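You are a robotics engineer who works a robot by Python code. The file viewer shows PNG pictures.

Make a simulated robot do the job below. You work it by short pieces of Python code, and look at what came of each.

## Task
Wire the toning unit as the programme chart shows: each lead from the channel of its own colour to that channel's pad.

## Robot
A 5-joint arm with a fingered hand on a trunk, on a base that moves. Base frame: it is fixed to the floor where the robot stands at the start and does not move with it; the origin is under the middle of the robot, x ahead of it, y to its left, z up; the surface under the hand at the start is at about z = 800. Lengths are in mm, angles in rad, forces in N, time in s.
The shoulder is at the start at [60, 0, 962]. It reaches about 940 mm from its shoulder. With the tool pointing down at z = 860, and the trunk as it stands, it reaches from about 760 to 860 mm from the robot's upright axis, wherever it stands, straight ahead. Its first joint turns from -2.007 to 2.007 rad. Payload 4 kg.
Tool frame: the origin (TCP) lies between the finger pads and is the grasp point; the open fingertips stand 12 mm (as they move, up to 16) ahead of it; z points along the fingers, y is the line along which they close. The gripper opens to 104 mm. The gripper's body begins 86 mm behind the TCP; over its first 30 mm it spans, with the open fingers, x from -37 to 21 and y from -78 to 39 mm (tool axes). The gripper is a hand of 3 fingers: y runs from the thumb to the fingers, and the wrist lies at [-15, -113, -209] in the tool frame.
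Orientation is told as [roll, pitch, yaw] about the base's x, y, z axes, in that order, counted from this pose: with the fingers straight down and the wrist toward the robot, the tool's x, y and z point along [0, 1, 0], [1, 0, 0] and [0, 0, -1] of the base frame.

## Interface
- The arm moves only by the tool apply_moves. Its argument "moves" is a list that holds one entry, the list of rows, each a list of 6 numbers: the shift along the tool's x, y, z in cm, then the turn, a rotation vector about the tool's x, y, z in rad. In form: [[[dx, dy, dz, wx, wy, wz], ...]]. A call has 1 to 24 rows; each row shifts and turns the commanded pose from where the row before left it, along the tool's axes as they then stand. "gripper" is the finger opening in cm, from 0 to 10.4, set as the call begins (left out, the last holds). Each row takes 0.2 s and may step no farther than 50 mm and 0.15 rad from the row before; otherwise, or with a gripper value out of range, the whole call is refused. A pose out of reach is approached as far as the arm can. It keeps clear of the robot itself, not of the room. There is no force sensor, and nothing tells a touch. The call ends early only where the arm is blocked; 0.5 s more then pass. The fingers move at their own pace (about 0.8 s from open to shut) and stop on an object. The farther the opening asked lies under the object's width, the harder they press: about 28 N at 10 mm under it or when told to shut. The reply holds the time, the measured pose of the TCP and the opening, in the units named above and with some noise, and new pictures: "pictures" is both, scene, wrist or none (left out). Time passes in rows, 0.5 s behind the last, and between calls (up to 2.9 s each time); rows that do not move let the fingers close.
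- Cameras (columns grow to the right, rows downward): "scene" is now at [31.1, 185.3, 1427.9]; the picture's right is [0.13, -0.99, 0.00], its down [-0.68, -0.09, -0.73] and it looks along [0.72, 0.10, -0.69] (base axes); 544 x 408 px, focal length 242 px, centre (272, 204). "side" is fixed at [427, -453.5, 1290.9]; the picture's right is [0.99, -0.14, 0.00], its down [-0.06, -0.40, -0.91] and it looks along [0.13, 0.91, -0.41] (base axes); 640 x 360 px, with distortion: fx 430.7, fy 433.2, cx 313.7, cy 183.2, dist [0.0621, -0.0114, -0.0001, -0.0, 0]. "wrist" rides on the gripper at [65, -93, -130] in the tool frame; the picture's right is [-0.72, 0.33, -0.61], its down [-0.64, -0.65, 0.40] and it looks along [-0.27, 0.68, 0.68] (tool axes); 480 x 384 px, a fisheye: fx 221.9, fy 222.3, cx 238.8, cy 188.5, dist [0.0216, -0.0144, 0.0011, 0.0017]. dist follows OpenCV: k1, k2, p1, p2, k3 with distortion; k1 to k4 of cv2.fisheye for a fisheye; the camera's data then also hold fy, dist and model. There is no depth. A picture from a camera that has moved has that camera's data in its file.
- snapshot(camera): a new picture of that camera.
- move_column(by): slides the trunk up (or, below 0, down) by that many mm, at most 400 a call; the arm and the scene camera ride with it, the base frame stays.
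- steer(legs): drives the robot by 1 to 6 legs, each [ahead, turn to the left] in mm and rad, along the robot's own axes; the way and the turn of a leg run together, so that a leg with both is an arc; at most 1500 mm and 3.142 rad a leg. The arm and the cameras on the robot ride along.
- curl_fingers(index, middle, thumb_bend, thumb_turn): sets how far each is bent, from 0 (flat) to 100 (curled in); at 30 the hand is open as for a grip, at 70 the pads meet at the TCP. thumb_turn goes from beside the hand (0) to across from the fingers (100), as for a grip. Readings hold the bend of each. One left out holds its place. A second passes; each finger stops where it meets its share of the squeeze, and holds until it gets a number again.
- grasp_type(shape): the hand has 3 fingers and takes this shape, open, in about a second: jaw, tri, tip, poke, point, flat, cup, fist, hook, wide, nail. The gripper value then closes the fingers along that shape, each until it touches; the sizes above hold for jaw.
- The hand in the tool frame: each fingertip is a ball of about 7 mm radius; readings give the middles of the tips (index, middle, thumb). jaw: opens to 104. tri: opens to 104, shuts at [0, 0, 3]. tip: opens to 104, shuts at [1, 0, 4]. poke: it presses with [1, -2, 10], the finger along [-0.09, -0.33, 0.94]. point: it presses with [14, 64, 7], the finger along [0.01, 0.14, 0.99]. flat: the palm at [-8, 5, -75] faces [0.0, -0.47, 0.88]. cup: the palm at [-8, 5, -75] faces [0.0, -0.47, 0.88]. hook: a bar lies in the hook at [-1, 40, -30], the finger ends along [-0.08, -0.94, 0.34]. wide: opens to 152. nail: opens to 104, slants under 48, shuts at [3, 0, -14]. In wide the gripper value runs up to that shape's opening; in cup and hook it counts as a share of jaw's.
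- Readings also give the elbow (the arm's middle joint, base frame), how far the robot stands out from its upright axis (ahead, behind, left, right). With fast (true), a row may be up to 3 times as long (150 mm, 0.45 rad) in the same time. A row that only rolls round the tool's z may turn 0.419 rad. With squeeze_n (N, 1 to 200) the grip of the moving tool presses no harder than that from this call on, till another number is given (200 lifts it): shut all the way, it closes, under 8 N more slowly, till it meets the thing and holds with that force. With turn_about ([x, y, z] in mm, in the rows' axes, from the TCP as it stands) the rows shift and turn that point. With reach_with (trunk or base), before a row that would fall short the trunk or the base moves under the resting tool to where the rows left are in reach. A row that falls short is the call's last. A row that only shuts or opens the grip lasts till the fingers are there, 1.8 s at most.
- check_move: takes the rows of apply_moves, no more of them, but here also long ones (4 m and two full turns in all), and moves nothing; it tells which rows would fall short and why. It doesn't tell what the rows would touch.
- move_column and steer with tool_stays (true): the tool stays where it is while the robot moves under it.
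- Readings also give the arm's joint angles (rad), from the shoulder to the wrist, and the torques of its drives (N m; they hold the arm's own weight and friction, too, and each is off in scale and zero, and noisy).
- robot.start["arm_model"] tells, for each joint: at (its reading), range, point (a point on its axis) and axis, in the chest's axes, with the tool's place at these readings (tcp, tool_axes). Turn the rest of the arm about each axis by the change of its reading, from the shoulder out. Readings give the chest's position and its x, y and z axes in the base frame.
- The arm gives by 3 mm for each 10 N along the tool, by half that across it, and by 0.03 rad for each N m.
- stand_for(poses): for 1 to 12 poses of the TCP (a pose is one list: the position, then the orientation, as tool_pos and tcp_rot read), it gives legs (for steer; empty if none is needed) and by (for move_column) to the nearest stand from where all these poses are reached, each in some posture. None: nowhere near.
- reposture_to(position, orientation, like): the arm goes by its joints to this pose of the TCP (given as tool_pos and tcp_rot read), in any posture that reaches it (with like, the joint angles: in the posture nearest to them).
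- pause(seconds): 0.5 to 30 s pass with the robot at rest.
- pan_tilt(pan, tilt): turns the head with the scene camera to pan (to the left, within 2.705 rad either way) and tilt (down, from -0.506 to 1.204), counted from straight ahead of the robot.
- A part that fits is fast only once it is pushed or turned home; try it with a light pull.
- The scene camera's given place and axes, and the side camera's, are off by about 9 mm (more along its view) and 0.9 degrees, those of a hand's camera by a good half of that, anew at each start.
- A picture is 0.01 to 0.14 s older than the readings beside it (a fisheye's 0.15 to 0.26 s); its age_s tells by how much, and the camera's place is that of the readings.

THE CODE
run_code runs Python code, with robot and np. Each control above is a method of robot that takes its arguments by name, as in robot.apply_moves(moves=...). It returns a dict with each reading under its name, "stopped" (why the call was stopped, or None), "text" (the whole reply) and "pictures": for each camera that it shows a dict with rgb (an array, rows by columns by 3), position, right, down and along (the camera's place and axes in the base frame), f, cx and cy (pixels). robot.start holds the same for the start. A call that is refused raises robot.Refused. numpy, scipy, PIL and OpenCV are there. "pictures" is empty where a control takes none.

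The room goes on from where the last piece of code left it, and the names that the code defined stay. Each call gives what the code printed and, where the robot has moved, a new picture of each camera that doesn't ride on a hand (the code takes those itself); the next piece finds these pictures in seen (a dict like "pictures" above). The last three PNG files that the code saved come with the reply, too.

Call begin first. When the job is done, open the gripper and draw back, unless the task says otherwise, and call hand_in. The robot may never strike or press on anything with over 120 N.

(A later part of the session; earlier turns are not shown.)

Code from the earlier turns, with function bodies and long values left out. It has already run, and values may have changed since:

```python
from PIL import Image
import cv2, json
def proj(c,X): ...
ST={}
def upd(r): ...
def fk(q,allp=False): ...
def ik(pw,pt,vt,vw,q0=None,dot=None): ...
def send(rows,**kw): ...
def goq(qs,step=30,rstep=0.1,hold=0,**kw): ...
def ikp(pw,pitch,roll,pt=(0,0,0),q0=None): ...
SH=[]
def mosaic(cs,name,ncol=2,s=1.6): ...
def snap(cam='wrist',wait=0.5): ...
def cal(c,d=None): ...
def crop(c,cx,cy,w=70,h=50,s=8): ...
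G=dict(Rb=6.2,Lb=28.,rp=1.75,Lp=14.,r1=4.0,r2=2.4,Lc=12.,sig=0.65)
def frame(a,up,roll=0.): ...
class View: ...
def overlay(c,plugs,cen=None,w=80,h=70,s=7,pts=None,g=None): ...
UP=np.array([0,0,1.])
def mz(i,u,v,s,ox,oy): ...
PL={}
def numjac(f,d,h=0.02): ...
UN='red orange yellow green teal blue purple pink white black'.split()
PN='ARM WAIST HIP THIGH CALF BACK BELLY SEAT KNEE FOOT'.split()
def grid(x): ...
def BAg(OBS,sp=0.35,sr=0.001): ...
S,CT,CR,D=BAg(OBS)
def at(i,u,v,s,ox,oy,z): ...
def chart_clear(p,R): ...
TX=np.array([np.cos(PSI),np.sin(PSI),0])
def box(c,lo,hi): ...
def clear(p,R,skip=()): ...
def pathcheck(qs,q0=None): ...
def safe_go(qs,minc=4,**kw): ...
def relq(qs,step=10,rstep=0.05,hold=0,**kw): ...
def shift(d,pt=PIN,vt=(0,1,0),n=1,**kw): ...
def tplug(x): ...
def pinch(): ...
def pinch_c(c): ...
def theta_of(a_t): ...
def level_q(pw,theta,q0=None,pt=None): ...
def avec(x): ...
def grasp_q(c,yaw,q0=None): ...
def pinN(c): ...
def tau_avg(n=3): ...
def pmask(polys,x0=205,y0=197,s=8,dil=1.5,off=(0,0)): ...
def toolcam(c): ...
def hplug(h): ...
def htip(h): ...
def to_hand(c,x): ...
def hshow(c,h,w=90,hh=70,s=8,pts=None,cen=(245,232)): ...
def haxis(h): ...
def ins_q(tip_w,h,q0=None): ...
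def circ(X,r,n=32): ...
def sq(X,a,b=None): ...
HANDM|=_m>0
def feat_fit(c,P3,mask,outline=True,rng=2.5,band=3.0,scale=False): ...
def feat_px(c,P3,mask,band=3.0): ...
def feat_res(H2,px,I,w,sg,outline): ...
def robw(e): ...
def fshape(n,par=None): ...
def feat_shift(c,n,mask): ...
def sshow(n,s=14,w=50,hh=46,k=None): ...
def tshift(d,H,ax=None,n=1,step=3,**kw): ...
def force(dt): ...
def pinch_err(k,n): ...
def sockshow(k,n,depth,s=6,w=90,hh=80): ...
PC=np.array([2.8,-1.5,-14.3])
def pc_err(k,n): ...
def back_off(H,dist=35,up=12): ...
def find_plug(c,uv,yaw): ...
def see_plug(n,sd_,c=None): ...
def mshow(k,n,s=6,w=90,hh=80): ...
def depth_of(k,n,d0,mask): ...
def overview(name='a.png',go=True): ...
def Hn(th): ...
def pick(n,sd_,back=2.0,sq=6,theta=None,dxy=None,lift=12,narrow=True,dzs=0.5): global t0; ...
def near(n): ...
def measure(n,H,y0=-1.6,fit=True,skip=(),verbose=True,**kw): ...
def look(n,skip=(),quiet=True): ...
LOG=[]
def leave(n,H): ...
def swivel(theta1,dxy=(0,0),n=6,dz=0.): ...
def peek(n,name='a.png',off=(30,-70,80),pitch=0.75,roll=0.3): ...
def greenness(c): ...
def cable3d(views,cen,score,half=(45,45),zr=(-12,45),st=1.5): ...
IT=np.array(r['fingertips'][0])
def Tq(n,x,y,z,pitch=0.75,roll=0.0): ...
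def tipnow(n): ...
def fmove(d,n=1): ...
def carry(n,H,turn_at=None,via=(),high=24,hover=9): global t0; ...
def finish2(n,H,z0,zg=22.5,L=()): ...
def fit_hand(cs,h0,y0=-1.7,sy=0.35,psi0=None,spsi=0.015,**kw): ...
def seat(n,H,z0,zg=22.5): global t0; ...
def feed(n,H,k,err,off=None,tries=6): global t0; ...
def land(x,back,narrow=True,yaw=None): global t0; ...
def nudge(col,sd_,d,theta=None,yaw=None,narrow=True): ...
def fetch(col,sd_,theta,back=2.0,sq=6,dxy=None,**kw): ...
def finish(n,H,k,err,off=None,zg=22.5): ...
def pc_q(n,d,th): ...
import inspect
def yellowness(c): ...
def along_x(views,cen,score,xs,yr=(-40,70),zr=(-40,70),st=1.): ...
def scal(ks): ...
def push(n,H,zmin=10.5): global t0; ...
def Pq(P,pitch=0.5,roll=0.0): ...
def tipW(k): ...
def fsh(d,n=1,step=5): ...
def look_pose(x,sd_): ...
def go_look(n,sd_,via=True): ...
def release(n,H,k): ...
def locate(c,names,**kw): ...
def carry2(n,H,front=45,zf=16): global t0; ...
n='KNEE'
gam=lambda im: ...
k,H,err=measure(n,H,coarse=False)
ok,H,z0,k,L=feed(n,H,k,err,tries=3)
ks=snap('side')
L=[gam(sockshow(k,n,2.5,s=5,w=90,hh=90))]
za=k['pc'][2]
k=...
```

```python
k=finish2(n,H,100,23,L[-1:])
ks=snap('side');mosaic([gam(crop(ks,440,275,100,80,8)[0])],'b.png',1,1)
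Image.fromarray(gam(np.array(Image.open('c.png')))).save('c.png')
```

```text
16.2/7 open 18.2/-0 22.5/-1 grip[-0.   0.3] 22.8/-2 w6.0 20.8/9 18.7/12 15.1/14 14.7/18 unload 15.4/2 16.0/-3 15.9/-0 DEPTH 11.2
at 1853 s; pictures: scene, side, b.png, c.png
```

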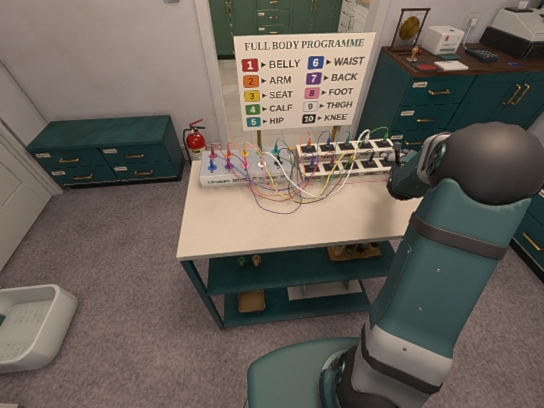

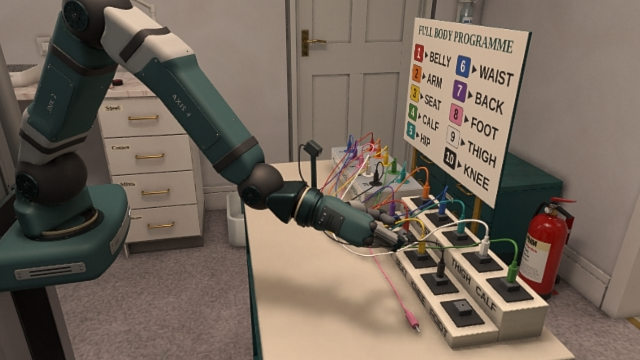

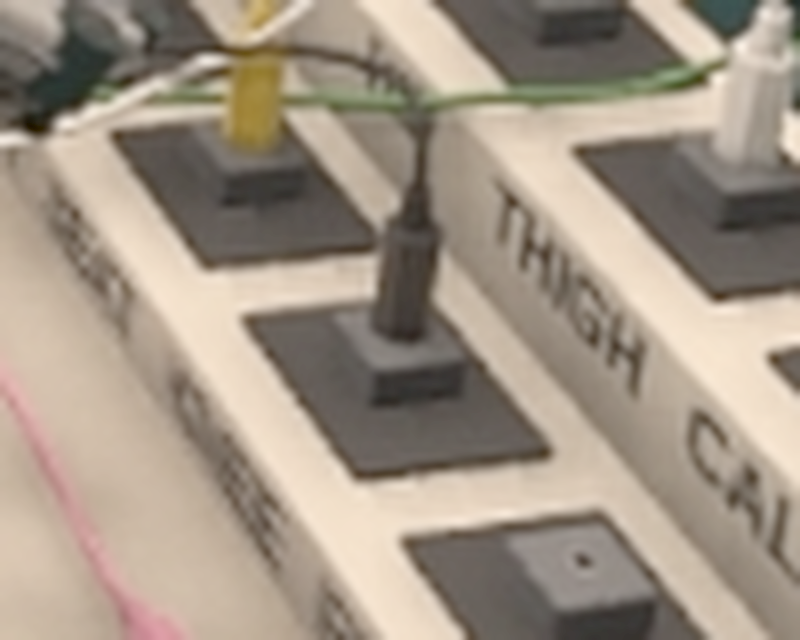

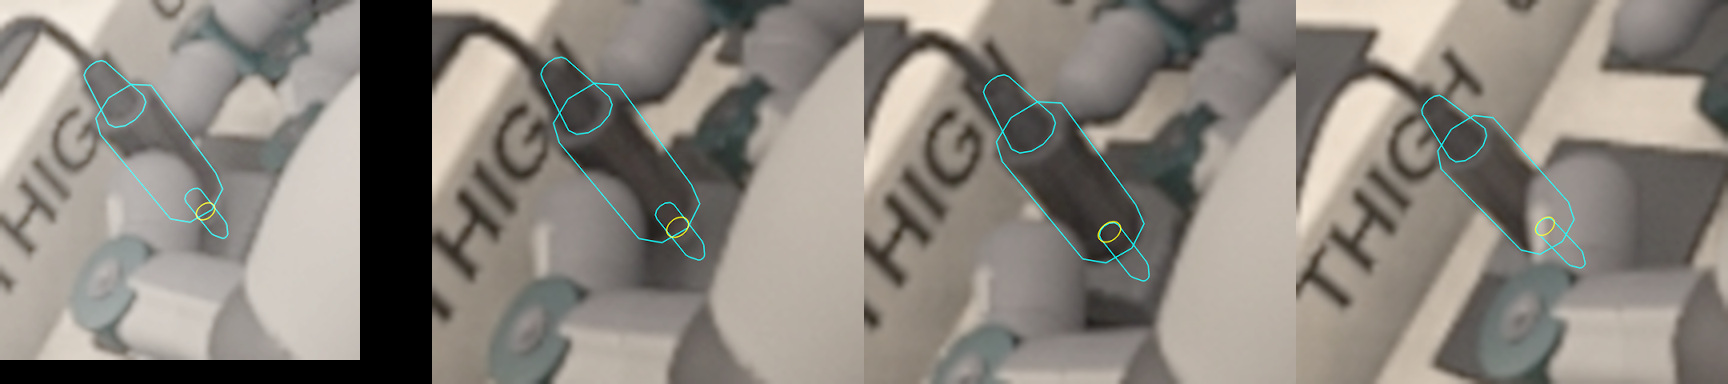

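```python
cs=scal(ks)
mosaic([gam(overlay(cs,[(S[m]+UP*(G['Lp']-13.6),frame(-UP,TX))],cen=proj(cs,S[m]+UP*12)[0],w=36,h=40,s=12)) for m in('KNEE','THIGH','CALF','SEAT')],'b.png',4,1)
for x_ in(661,650,640,630,620):
    q,e,a=grasp_q([x_,79,808.5],-1.495);q2=level_q([x_,79,808.5],-70,q)[0];print(x_,round(theta_of(a)),clear(*fk(q)),clear(*fk(q2)))
for P in([678,78,811],[630,78,811]):
    q,e=ikp(np.array(P,float),0.5,0,pt=IT);print(q.round(2),e,fk(q)[1].round(2))
```

```text
661 -63 (-8.5, 'rackF') (-7.7, 'rackF')
650 -63 (-8.5, 'rackF') (-7.7, 'rackF')
640 -63 (-3.9, 'rackF') (-5.2, 'rackF')
630 -62 (3.3, 'table') (3.7, 'table')
620 -62 (3.3, 'table') (3.7, 'table')
[0.57 0.7  1.43 0.52 0.  ] 1.6831991648158173e-13 [[ 0.47  0.87 -0.13]
 [ 0.88 -0.47  0.07]
 [ 0.   -0.15 -0.99]]
[0.61 0.58 1.63 0.43 0.  ] 5.25565873600268e-12 [[ 0.5   0.85 -0.13]
 [ 0.86 -0.5   0.07]
 [ 0.   -0.15 -0.99]]
at 1853 s; pictures: b.png
```

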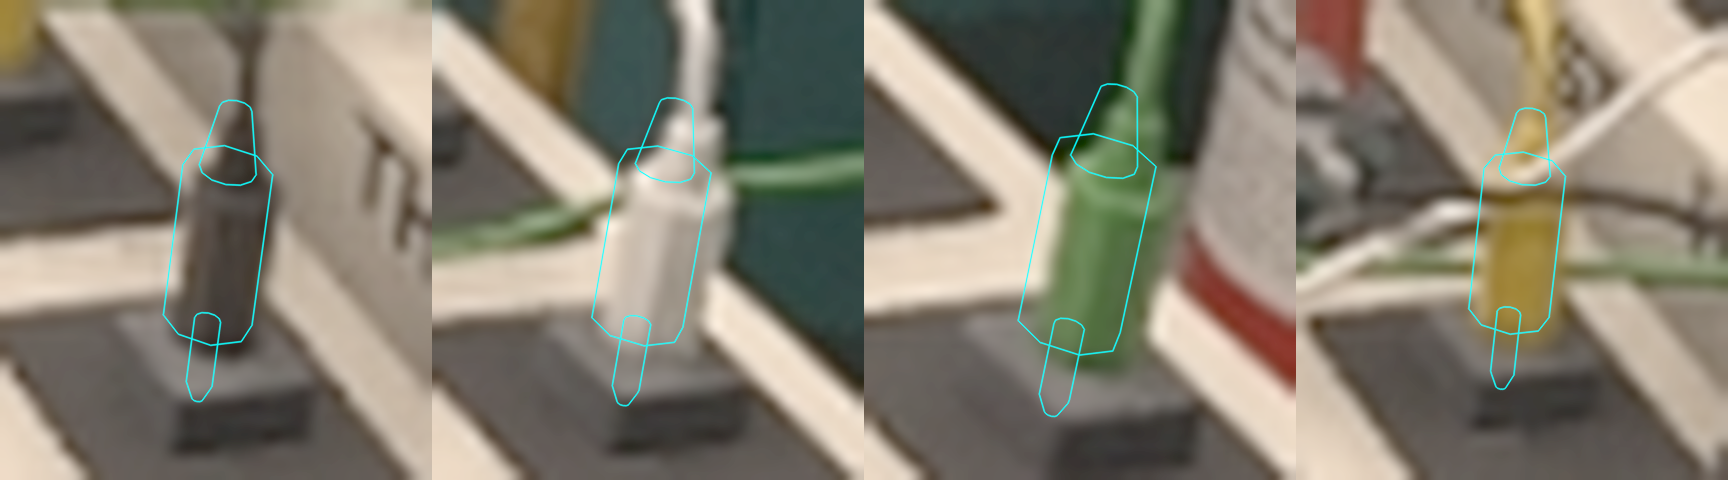

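```python
safe_go([ikp(np.array([600,80,990.]),0.7,0.3)[0]],minc=8)
upd(robot.grasp_type(shape='point'))
goq([Pq([650,80,930]),Pq([660,80,865])],step=15,rstep=0.08);k=snap()
im=see_plug('pink','R',k);x=PL['pink','R']['x']
yp=x[1]+4
goq([Pq([675,yp,830])],step=8);k=snap();t0=tau_avg(2);print(tipW(k).round(1))
fsh(np.array([678,yp,820])-tipW(k),n=1);k=snap();print(tipW(k).round(1),force(k['tau']-t0).round(1))
fsh(np.array([678,yp,811.3])-tipW(k),n=2);k1=snap();print(tipW(k1).round(1),force(k1['tau']-t0).round(1))
fsh(np.array([658,yp,811])-tipW(k1),n=4,step=4);k2=snap();print(tipW(k2).round(1),force(k2['tau']-t0).round(1))
mosaic([cv2.resize(im,(560,458))]+[crop(c_,*proj(cal(c_),tipW(c_))[0],140,140,4)[0] for c_ in(k1,k2)],'a.png',3,1)
```

```text
pink R plug [660.341  76.41  806.7    -1.516] moved [-0.38 -1.02 -0.02] [ 5.1 13.5]
[672.5  79.3 829.9]
[678.4  81.7 820.3] [ 0.1 -0.4 -0.4]
[679.   80.5 811.5] [ 0.3 -0.3 -0.7]
[657.1  80.1 809.9] [-0.5  0.2  1.5]
at 1870 s; pictures: scene, side, a.png
```

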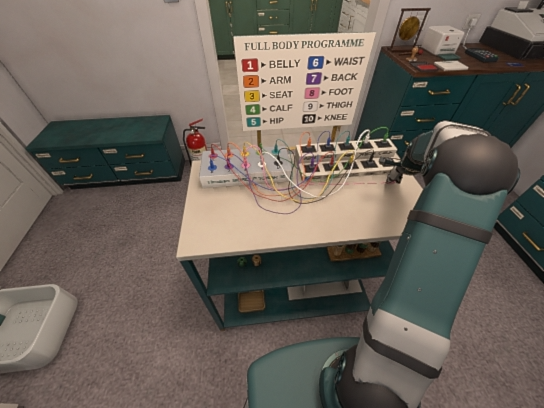

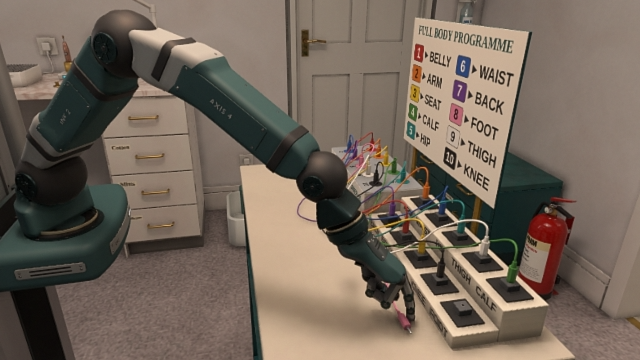

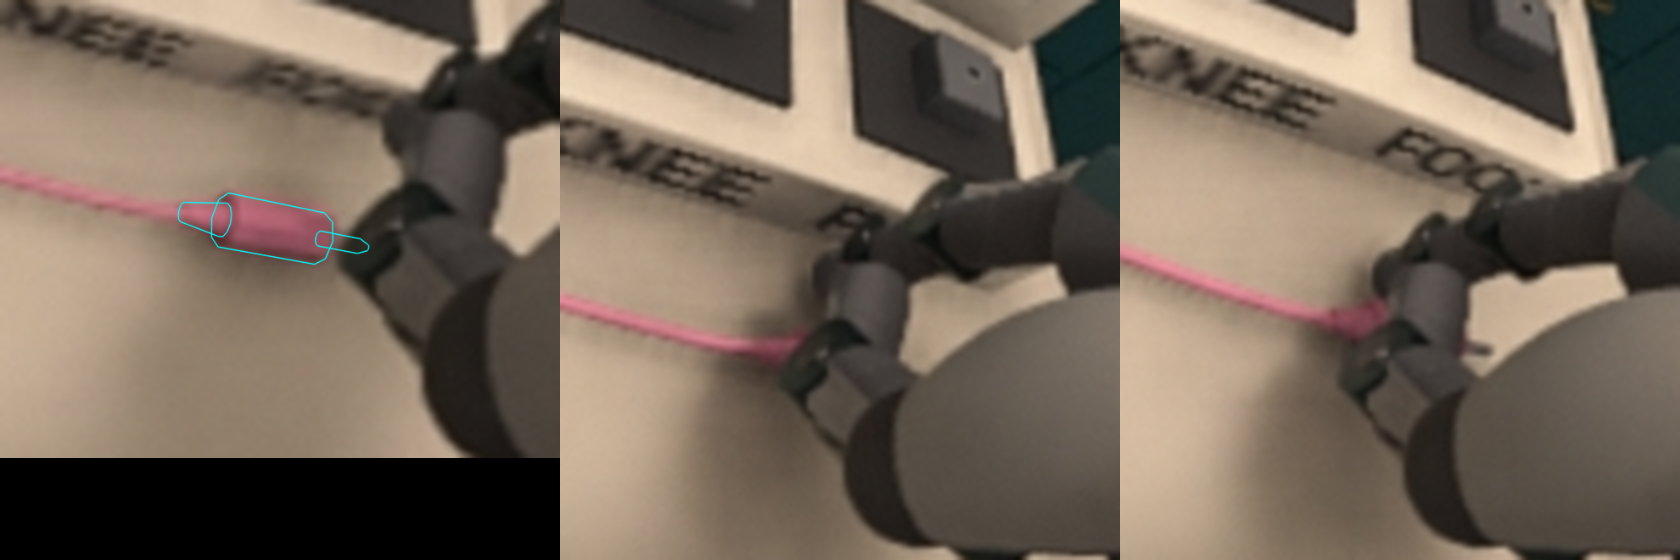

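```python
fsh(np.array([633,yp-0.5,811])-tipW(k2),n=5,step=4);k3=snap();print(tipW(k3).round(1),force(k3['tau']-t0).round(1))
fsh([4,0,3]);fsh([0,-6,50],n=3,step=10);k=snap()
PL['pink','R']['x'][[0,1,3]]=620.5,77,-1.55
im=see_plug('pink','R',k)
mosaic([crop(k3,*proj(cal(k3),tipW(k3))[0],140,135,4)[0],im],'a.png',2,1)
```

```text
[634.2  79.6 810.8] [-1.   0.2  2.7]
pink R plug [621.629  75.191 806.7    -1.58 ] moved [ 1.13 -1.81 -0.03] [3.8 8.3]
at 1875 s; pictures: scene, side, a.png
```

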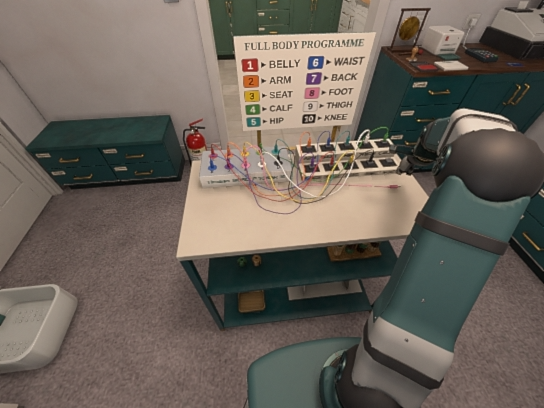

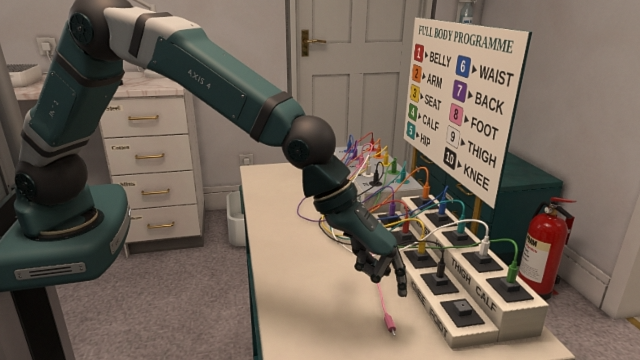

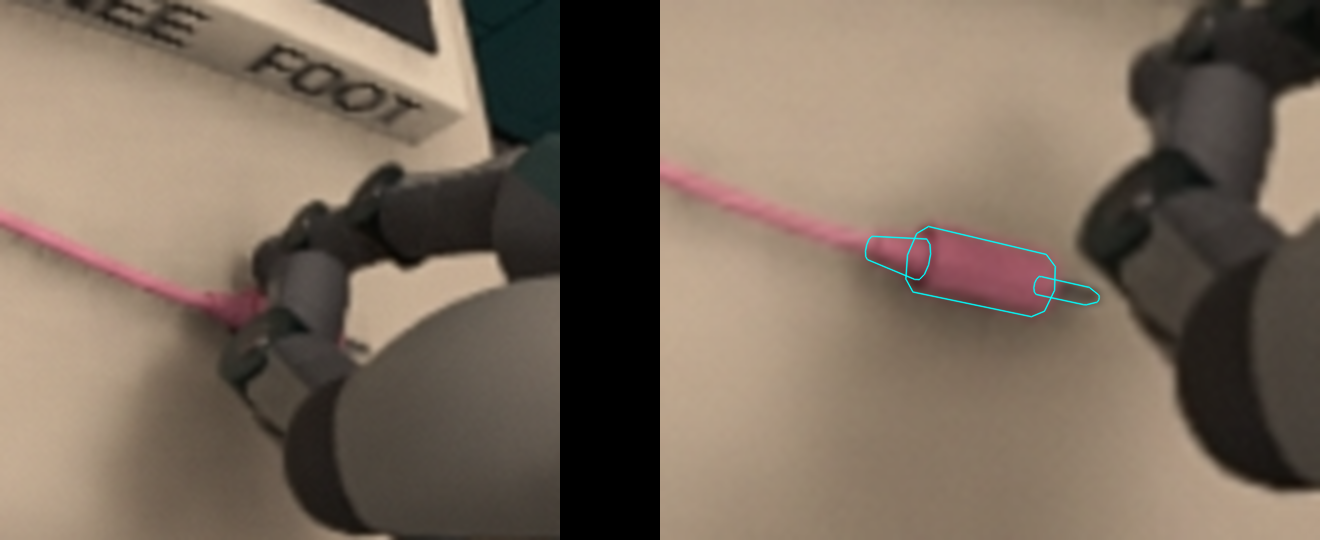

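```python
goq([Pq([610,75,930])],step=15)
upd(robot.grasp_type(shape='nail'));send([[0.]*6]*3,gripper=2.0,squeeze_n=6)
print(clear(*fk(look_pose(PL['pink','R']['x'],'R'))))
im=go_look('pink','R');k=SH[-1]
mosaic([im,cv2.resize(k['rgb'],(660,528))],'a.png',2,1)
```

```text
(28.9, 'rackF')
pink R plug [622.189  74.752 806.7    -1.581] moved [ 0.56 -0.44 -0.  ] [3.5 6.5]
at 1883 s; pictures: scene, side, a.png
```

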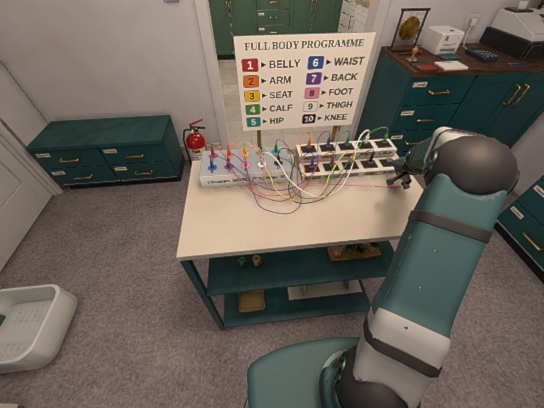

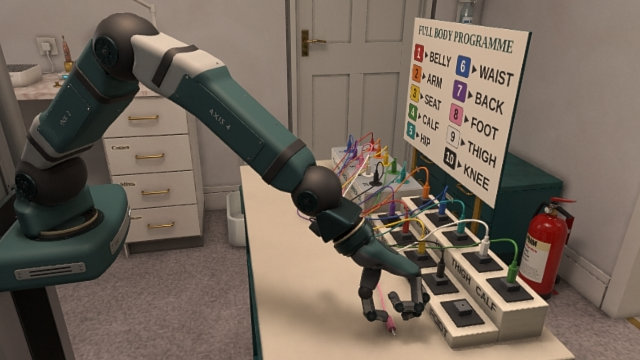

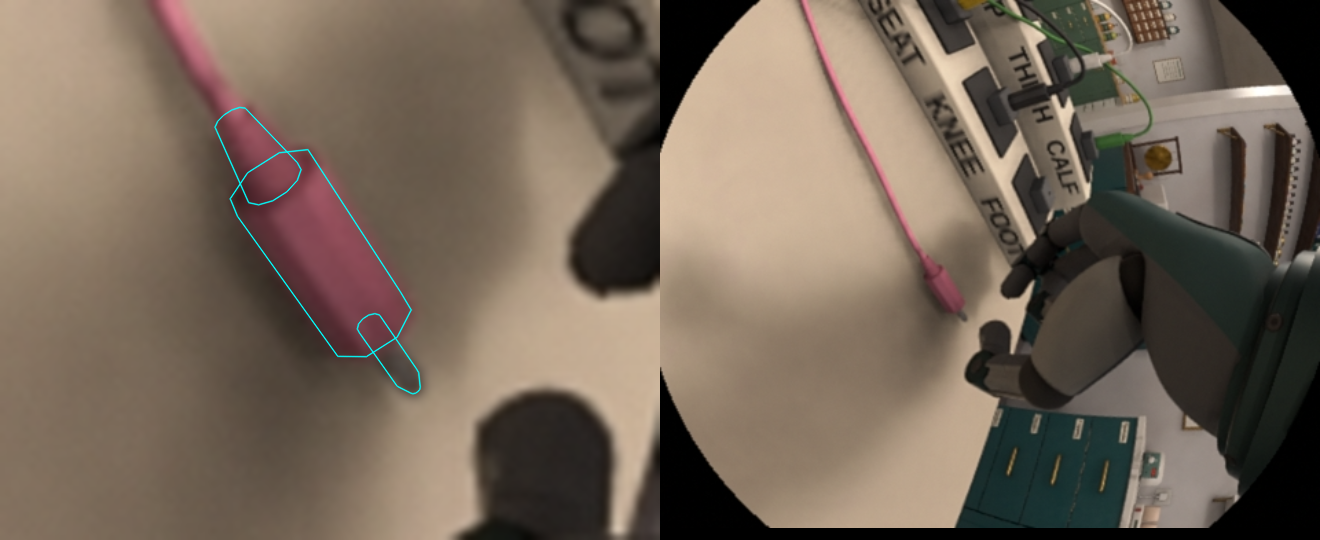

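```python
src=inspect.getsource(carry2).replace("ins_q([640,S[n][1],915],H)","ins_q([650,S[n][1]+25,885],H)").replace('def carry2','def carry3');exec(src)
H,L=pick('pink','R',theta=-70,back=2.5);mosaic(L,'a.png',3,1)
assert ST['r']['width']>4
n='FOOT';k,H,err,L2=carry3(n,H,front=30,zf=20)
mosaic(L2,'b.png',3,1)
```

```text
theta -66.9 [  0.5  -0.8 814.4] [ -1.6   1.1 809. ] 0.2 [ -0.4   1.4 808.5] 0.8 [ -0.6   1.7 808.3] 2.0 closed [  0.7   1.7 808.3] 9.0 [0.7 0.1 3.1]
swivel -66.9 -> -70
  lifted w 8.1
  hand [ -0.4  -1.7 -12.1] [-67.   1.  -8.] [-24.8  -1.4  -1.8] [ 5. 15.]
  turned [ -0.5  -1.9 -12.1] [-75.   1.  -3.] [-26.   -1.2  -5.1] [ 5.9 16.5] w 8.2
  clear (40.9, 'plug_KNEE')
  tip [-27.3  -1.   19. ] ax [ 0.01 -0.01] hand [-25.9  -0.7  -4.6] -74.0 sd 0.4 pz 49.3 Fz 0.4
at 1911 s; pictures: scene, side, a.png, b.png
```

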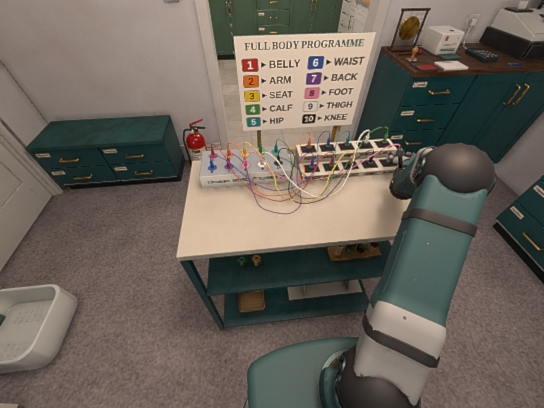

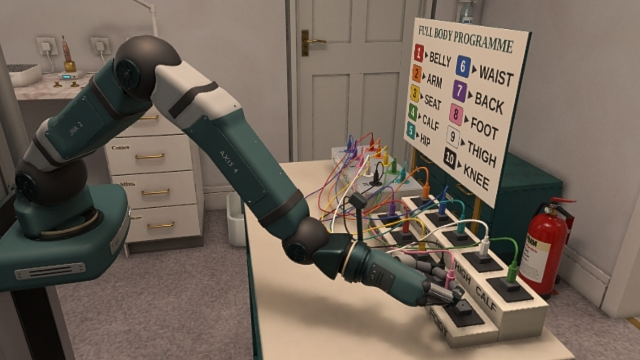

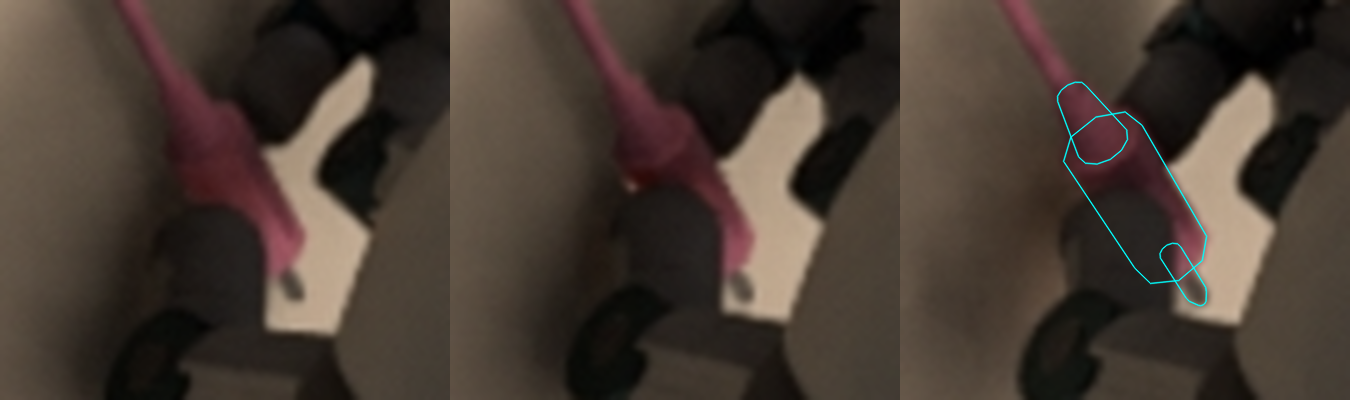

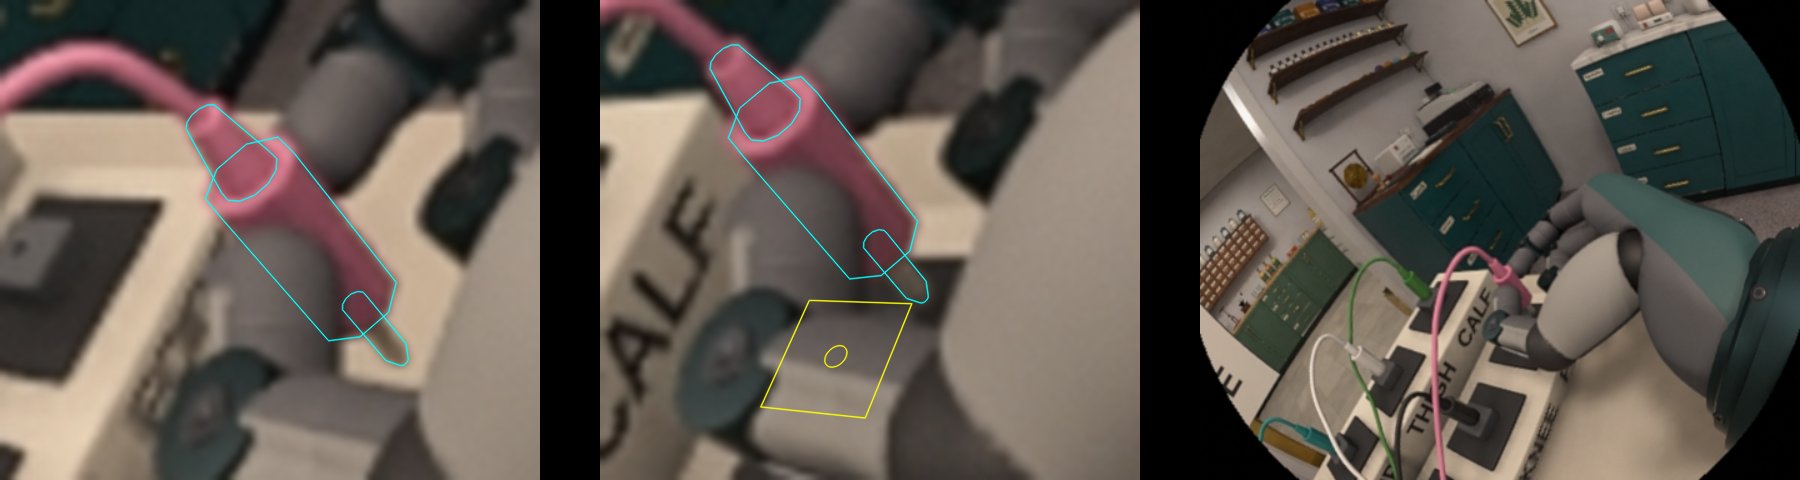

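```python
print(clear(*fk(ins_q(S[n]+[0,0,-8],H))),clear(*fk(pc_q(n,[0,0,13],-74))))
tshift(np.array([0,0,13])-err,H,n=3,step=8);k,H,err=measure(n,H,coarse=False)
tshift(np.array([0,0,6])-err,H,n=2,step=5);t0=tau_avg(2);k,H,err=measure(n,H,coarse=False)
ok,H,z0,k,L=feed(n,H,k,err,tries=3)
mosaic(L+[sockshow(k,n,6)],'a.png',3,1);print(ok,k['pc'],z0)
```

```text
(13.0, 'rackF') (4.6, 'rackF')
  tip [-1.8  0.5 15.1] ax [ 0.02 -0.  ] hand [-25.8  -0.9  -4.8] -74.0 sd 0.4 pz 45.2 Fz -0.3
  tip [ 0.7 -0.9  5.5] ax [ 0.02 -0.01] hand [-25.9  -0.7  -4.8] -73.0 sd 0.4 pz 35.7 Fz 0.3
  ready [-0.1 -0.4  1.6] hand [-26.1  -1.1  -5. ] -74: [-1.  -0.3 -0.7]/0 [-1.  -0.1 -2.1]/1 [-1.  -0.1 -3. ]/1 [-0.7 -0.1 -3.6]/3 [-0.7 -0.2 -5.4]/3 [-0.7 -0.3 -6.7]/4
True [-1.475 -0.933 21.761] 30.340334058062126
at 1926 s; pictures: scene, side, a.png
```

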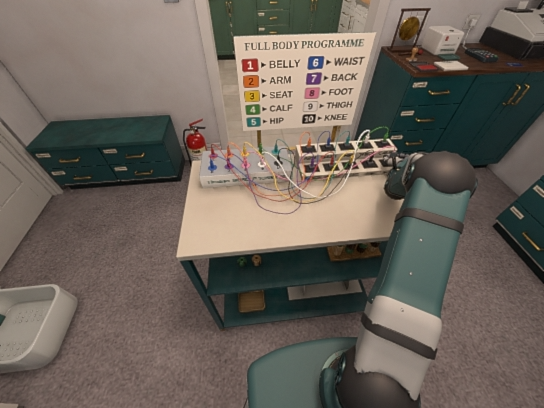

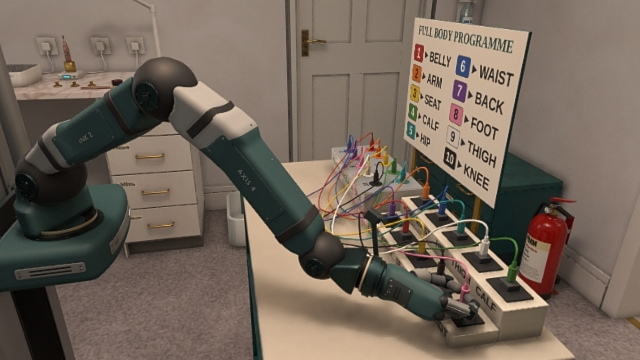

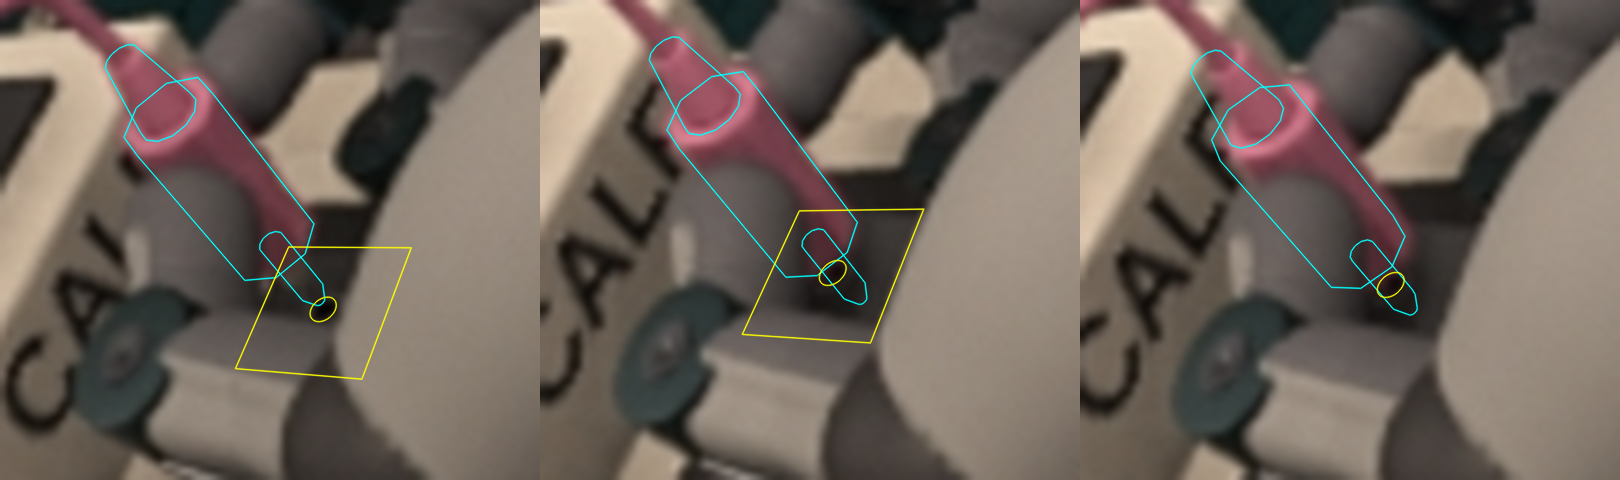

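```python
LOG.clear();tshift([0.8,0.6,-1.5],H);k=look(n);tshift([0,0,max(0,k['F'][2]*0.7)],H)
send([[0.]*6]*2,gripper=1.7);k=look(n);e=k['pc']
H=Hn(-66);p,R=fk(ST['q']);relq(ik(p+R@PC+[-e[0]*0.8,-e[1]*0.8,23-e[2]],PC,haxis(H),-UP)[0],step=3,rstep=0.04);k=look(n,quiet=False);e=k['pc']
if np.linalg.norm(e[:2])>0.8 or abs(e[2]-23)>1.2: tshift([-e[0]*0.8,-e[1]*0.8,23-e[2]],H);k=look(n,quiet=False)
L=[sockshow(k,n,8)];t0=tau_avg(3)
k=push(n,H);L.append(sockshow(k,n,13.6));mosaic(L,'a.png',2,1)
```

```text
pinch [-0.3 -1.1 22.7] w 16.4 F [0.3 0.2 0.4]
  pinch [-0.4 -0.1 23.5] w 16.4 F [-2.3  0.9  1. ]
20.4/6 21.4/1 22.7/0 23.5/1 23.6/1 w7.3 20.8/8 16.0/9 15.8/16 15.5/19
at 1941 s; pictures: scene, side, a.png
```

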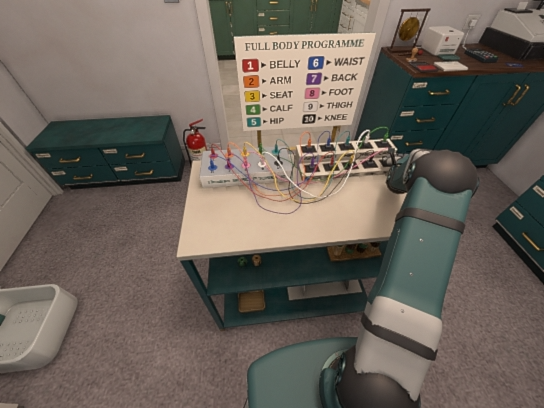

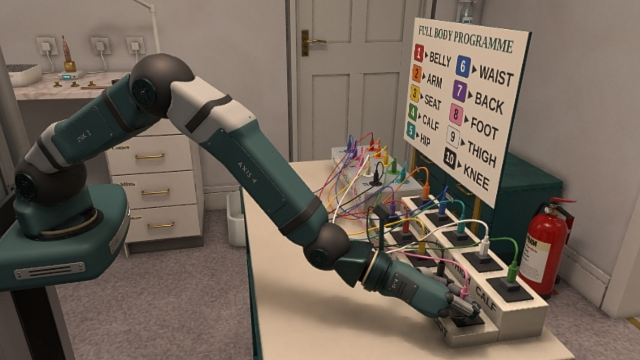

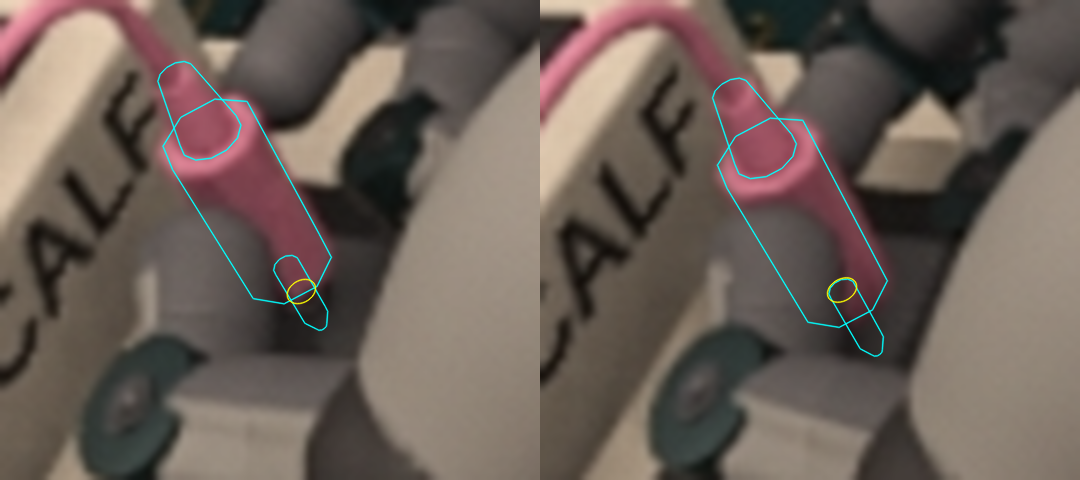

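```python
k=release(n,H,k)
ks=snap('side');Image.fromarray(ks['rgb'][120:350,300:570]).resize((1350,1150),Image.LANCZOS).save('a.png')
```

```text
16.1/-3 14.5/0
at 1951 s; pictures: scene, side, c.png, a.png
```

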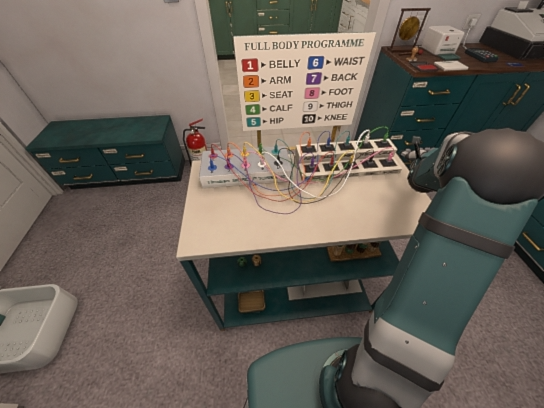

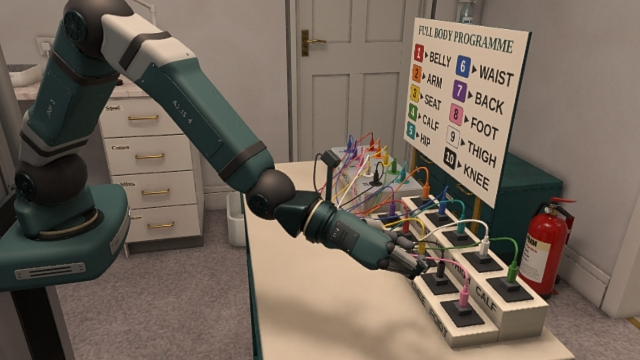

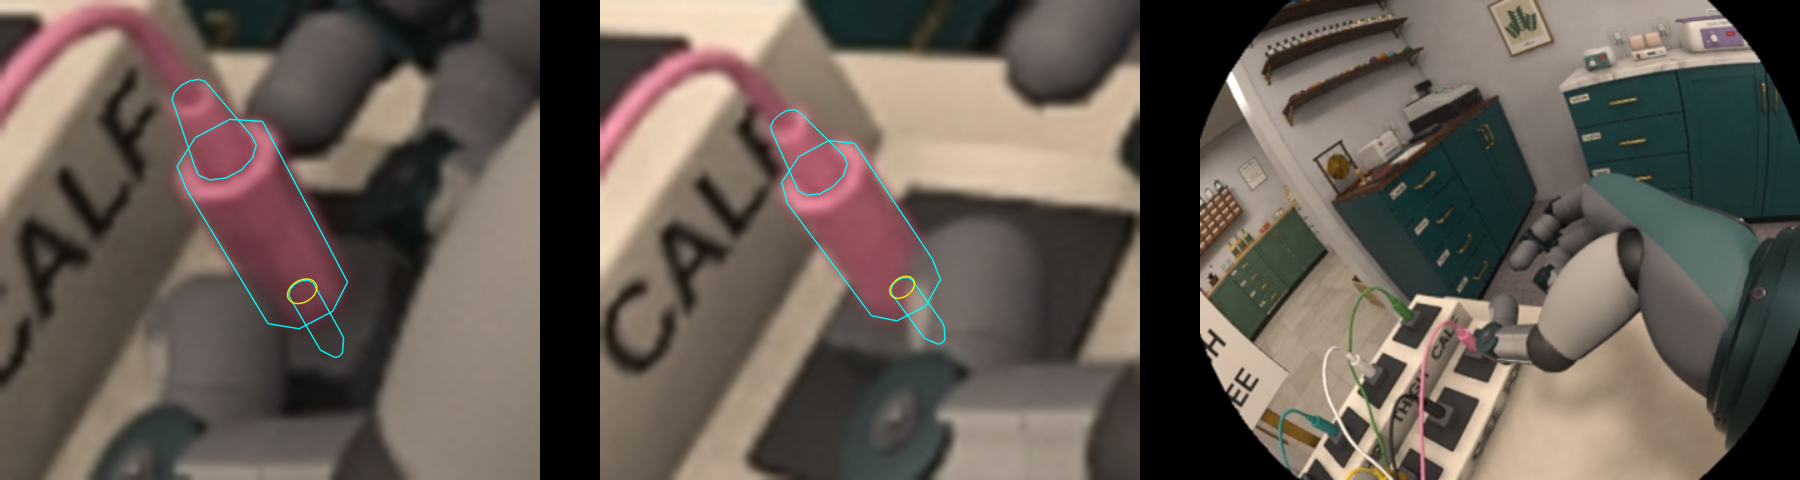

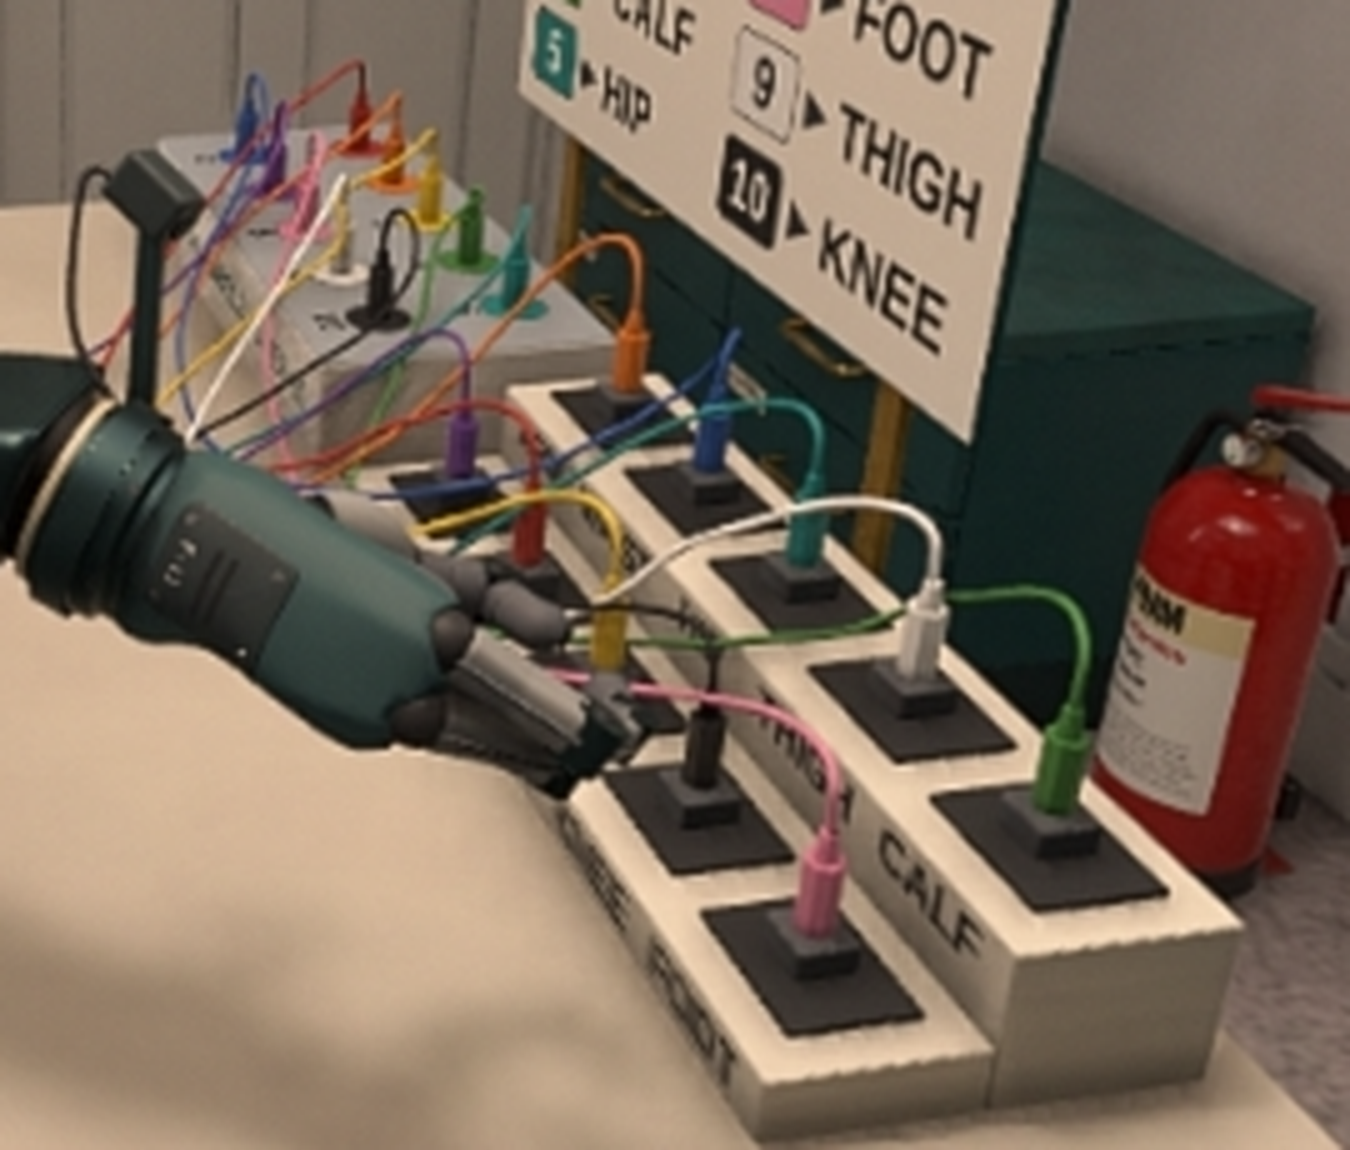

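```python
hL=Hn(55)
safe_go([ins_q([630,60,975],H),ikp(np.array([620,80,1020.]),0.9,0.0)[0],ins_q([650,60,965],hL)],minc=15,step=20)
V=[]
for P in([730,40,955],[730,170,955],[720,300,955],[700,440,950],[700,560,945],[700,690,945]):
    safe_go([ins_q(P,hL)],minc=15,step=20);V.append(snap())
mosaic(V,'a.png',3,1.3)
def best(m):
    sc=[]
    for v in V:
        c=cal(v);uv=proj(c,S[m]+UP*12)[0];dd=np.linalg.norm(c['position']-S[m])
        okk=25<uv[0]<455 and 25<uv[1]<360 and np.hypot(uv[0]-239,uv[1]-188)<235 and not HANDM[int(uv[1])-12:int(uv[1])+12,int(uv[0])-14:int(uv[0])+14].any()
        sc.append(dd if okk else 1e4+dd)
    v=V[int(np.argmin(sc))];c=cal(v);im=overlay(c,[],cen=proj(c,S[m]+UP*12)[0],w=62,h=62,s=6,pts=[circ(S[m],5.9),circ(S[m]+UP*25.7,5.9)])
    im=gam(im).copy();cv2.putText(im,m,(5,25),0,0.9,(255,0,0),2);return im
mosaic([best(m) for m in UN],'b.png',5,1);mosaic([best(m) for m in PN],'c.png',5,1)
```

```text
at 1971 s; pictures: scene, side, a.png, b.png, c.png
```

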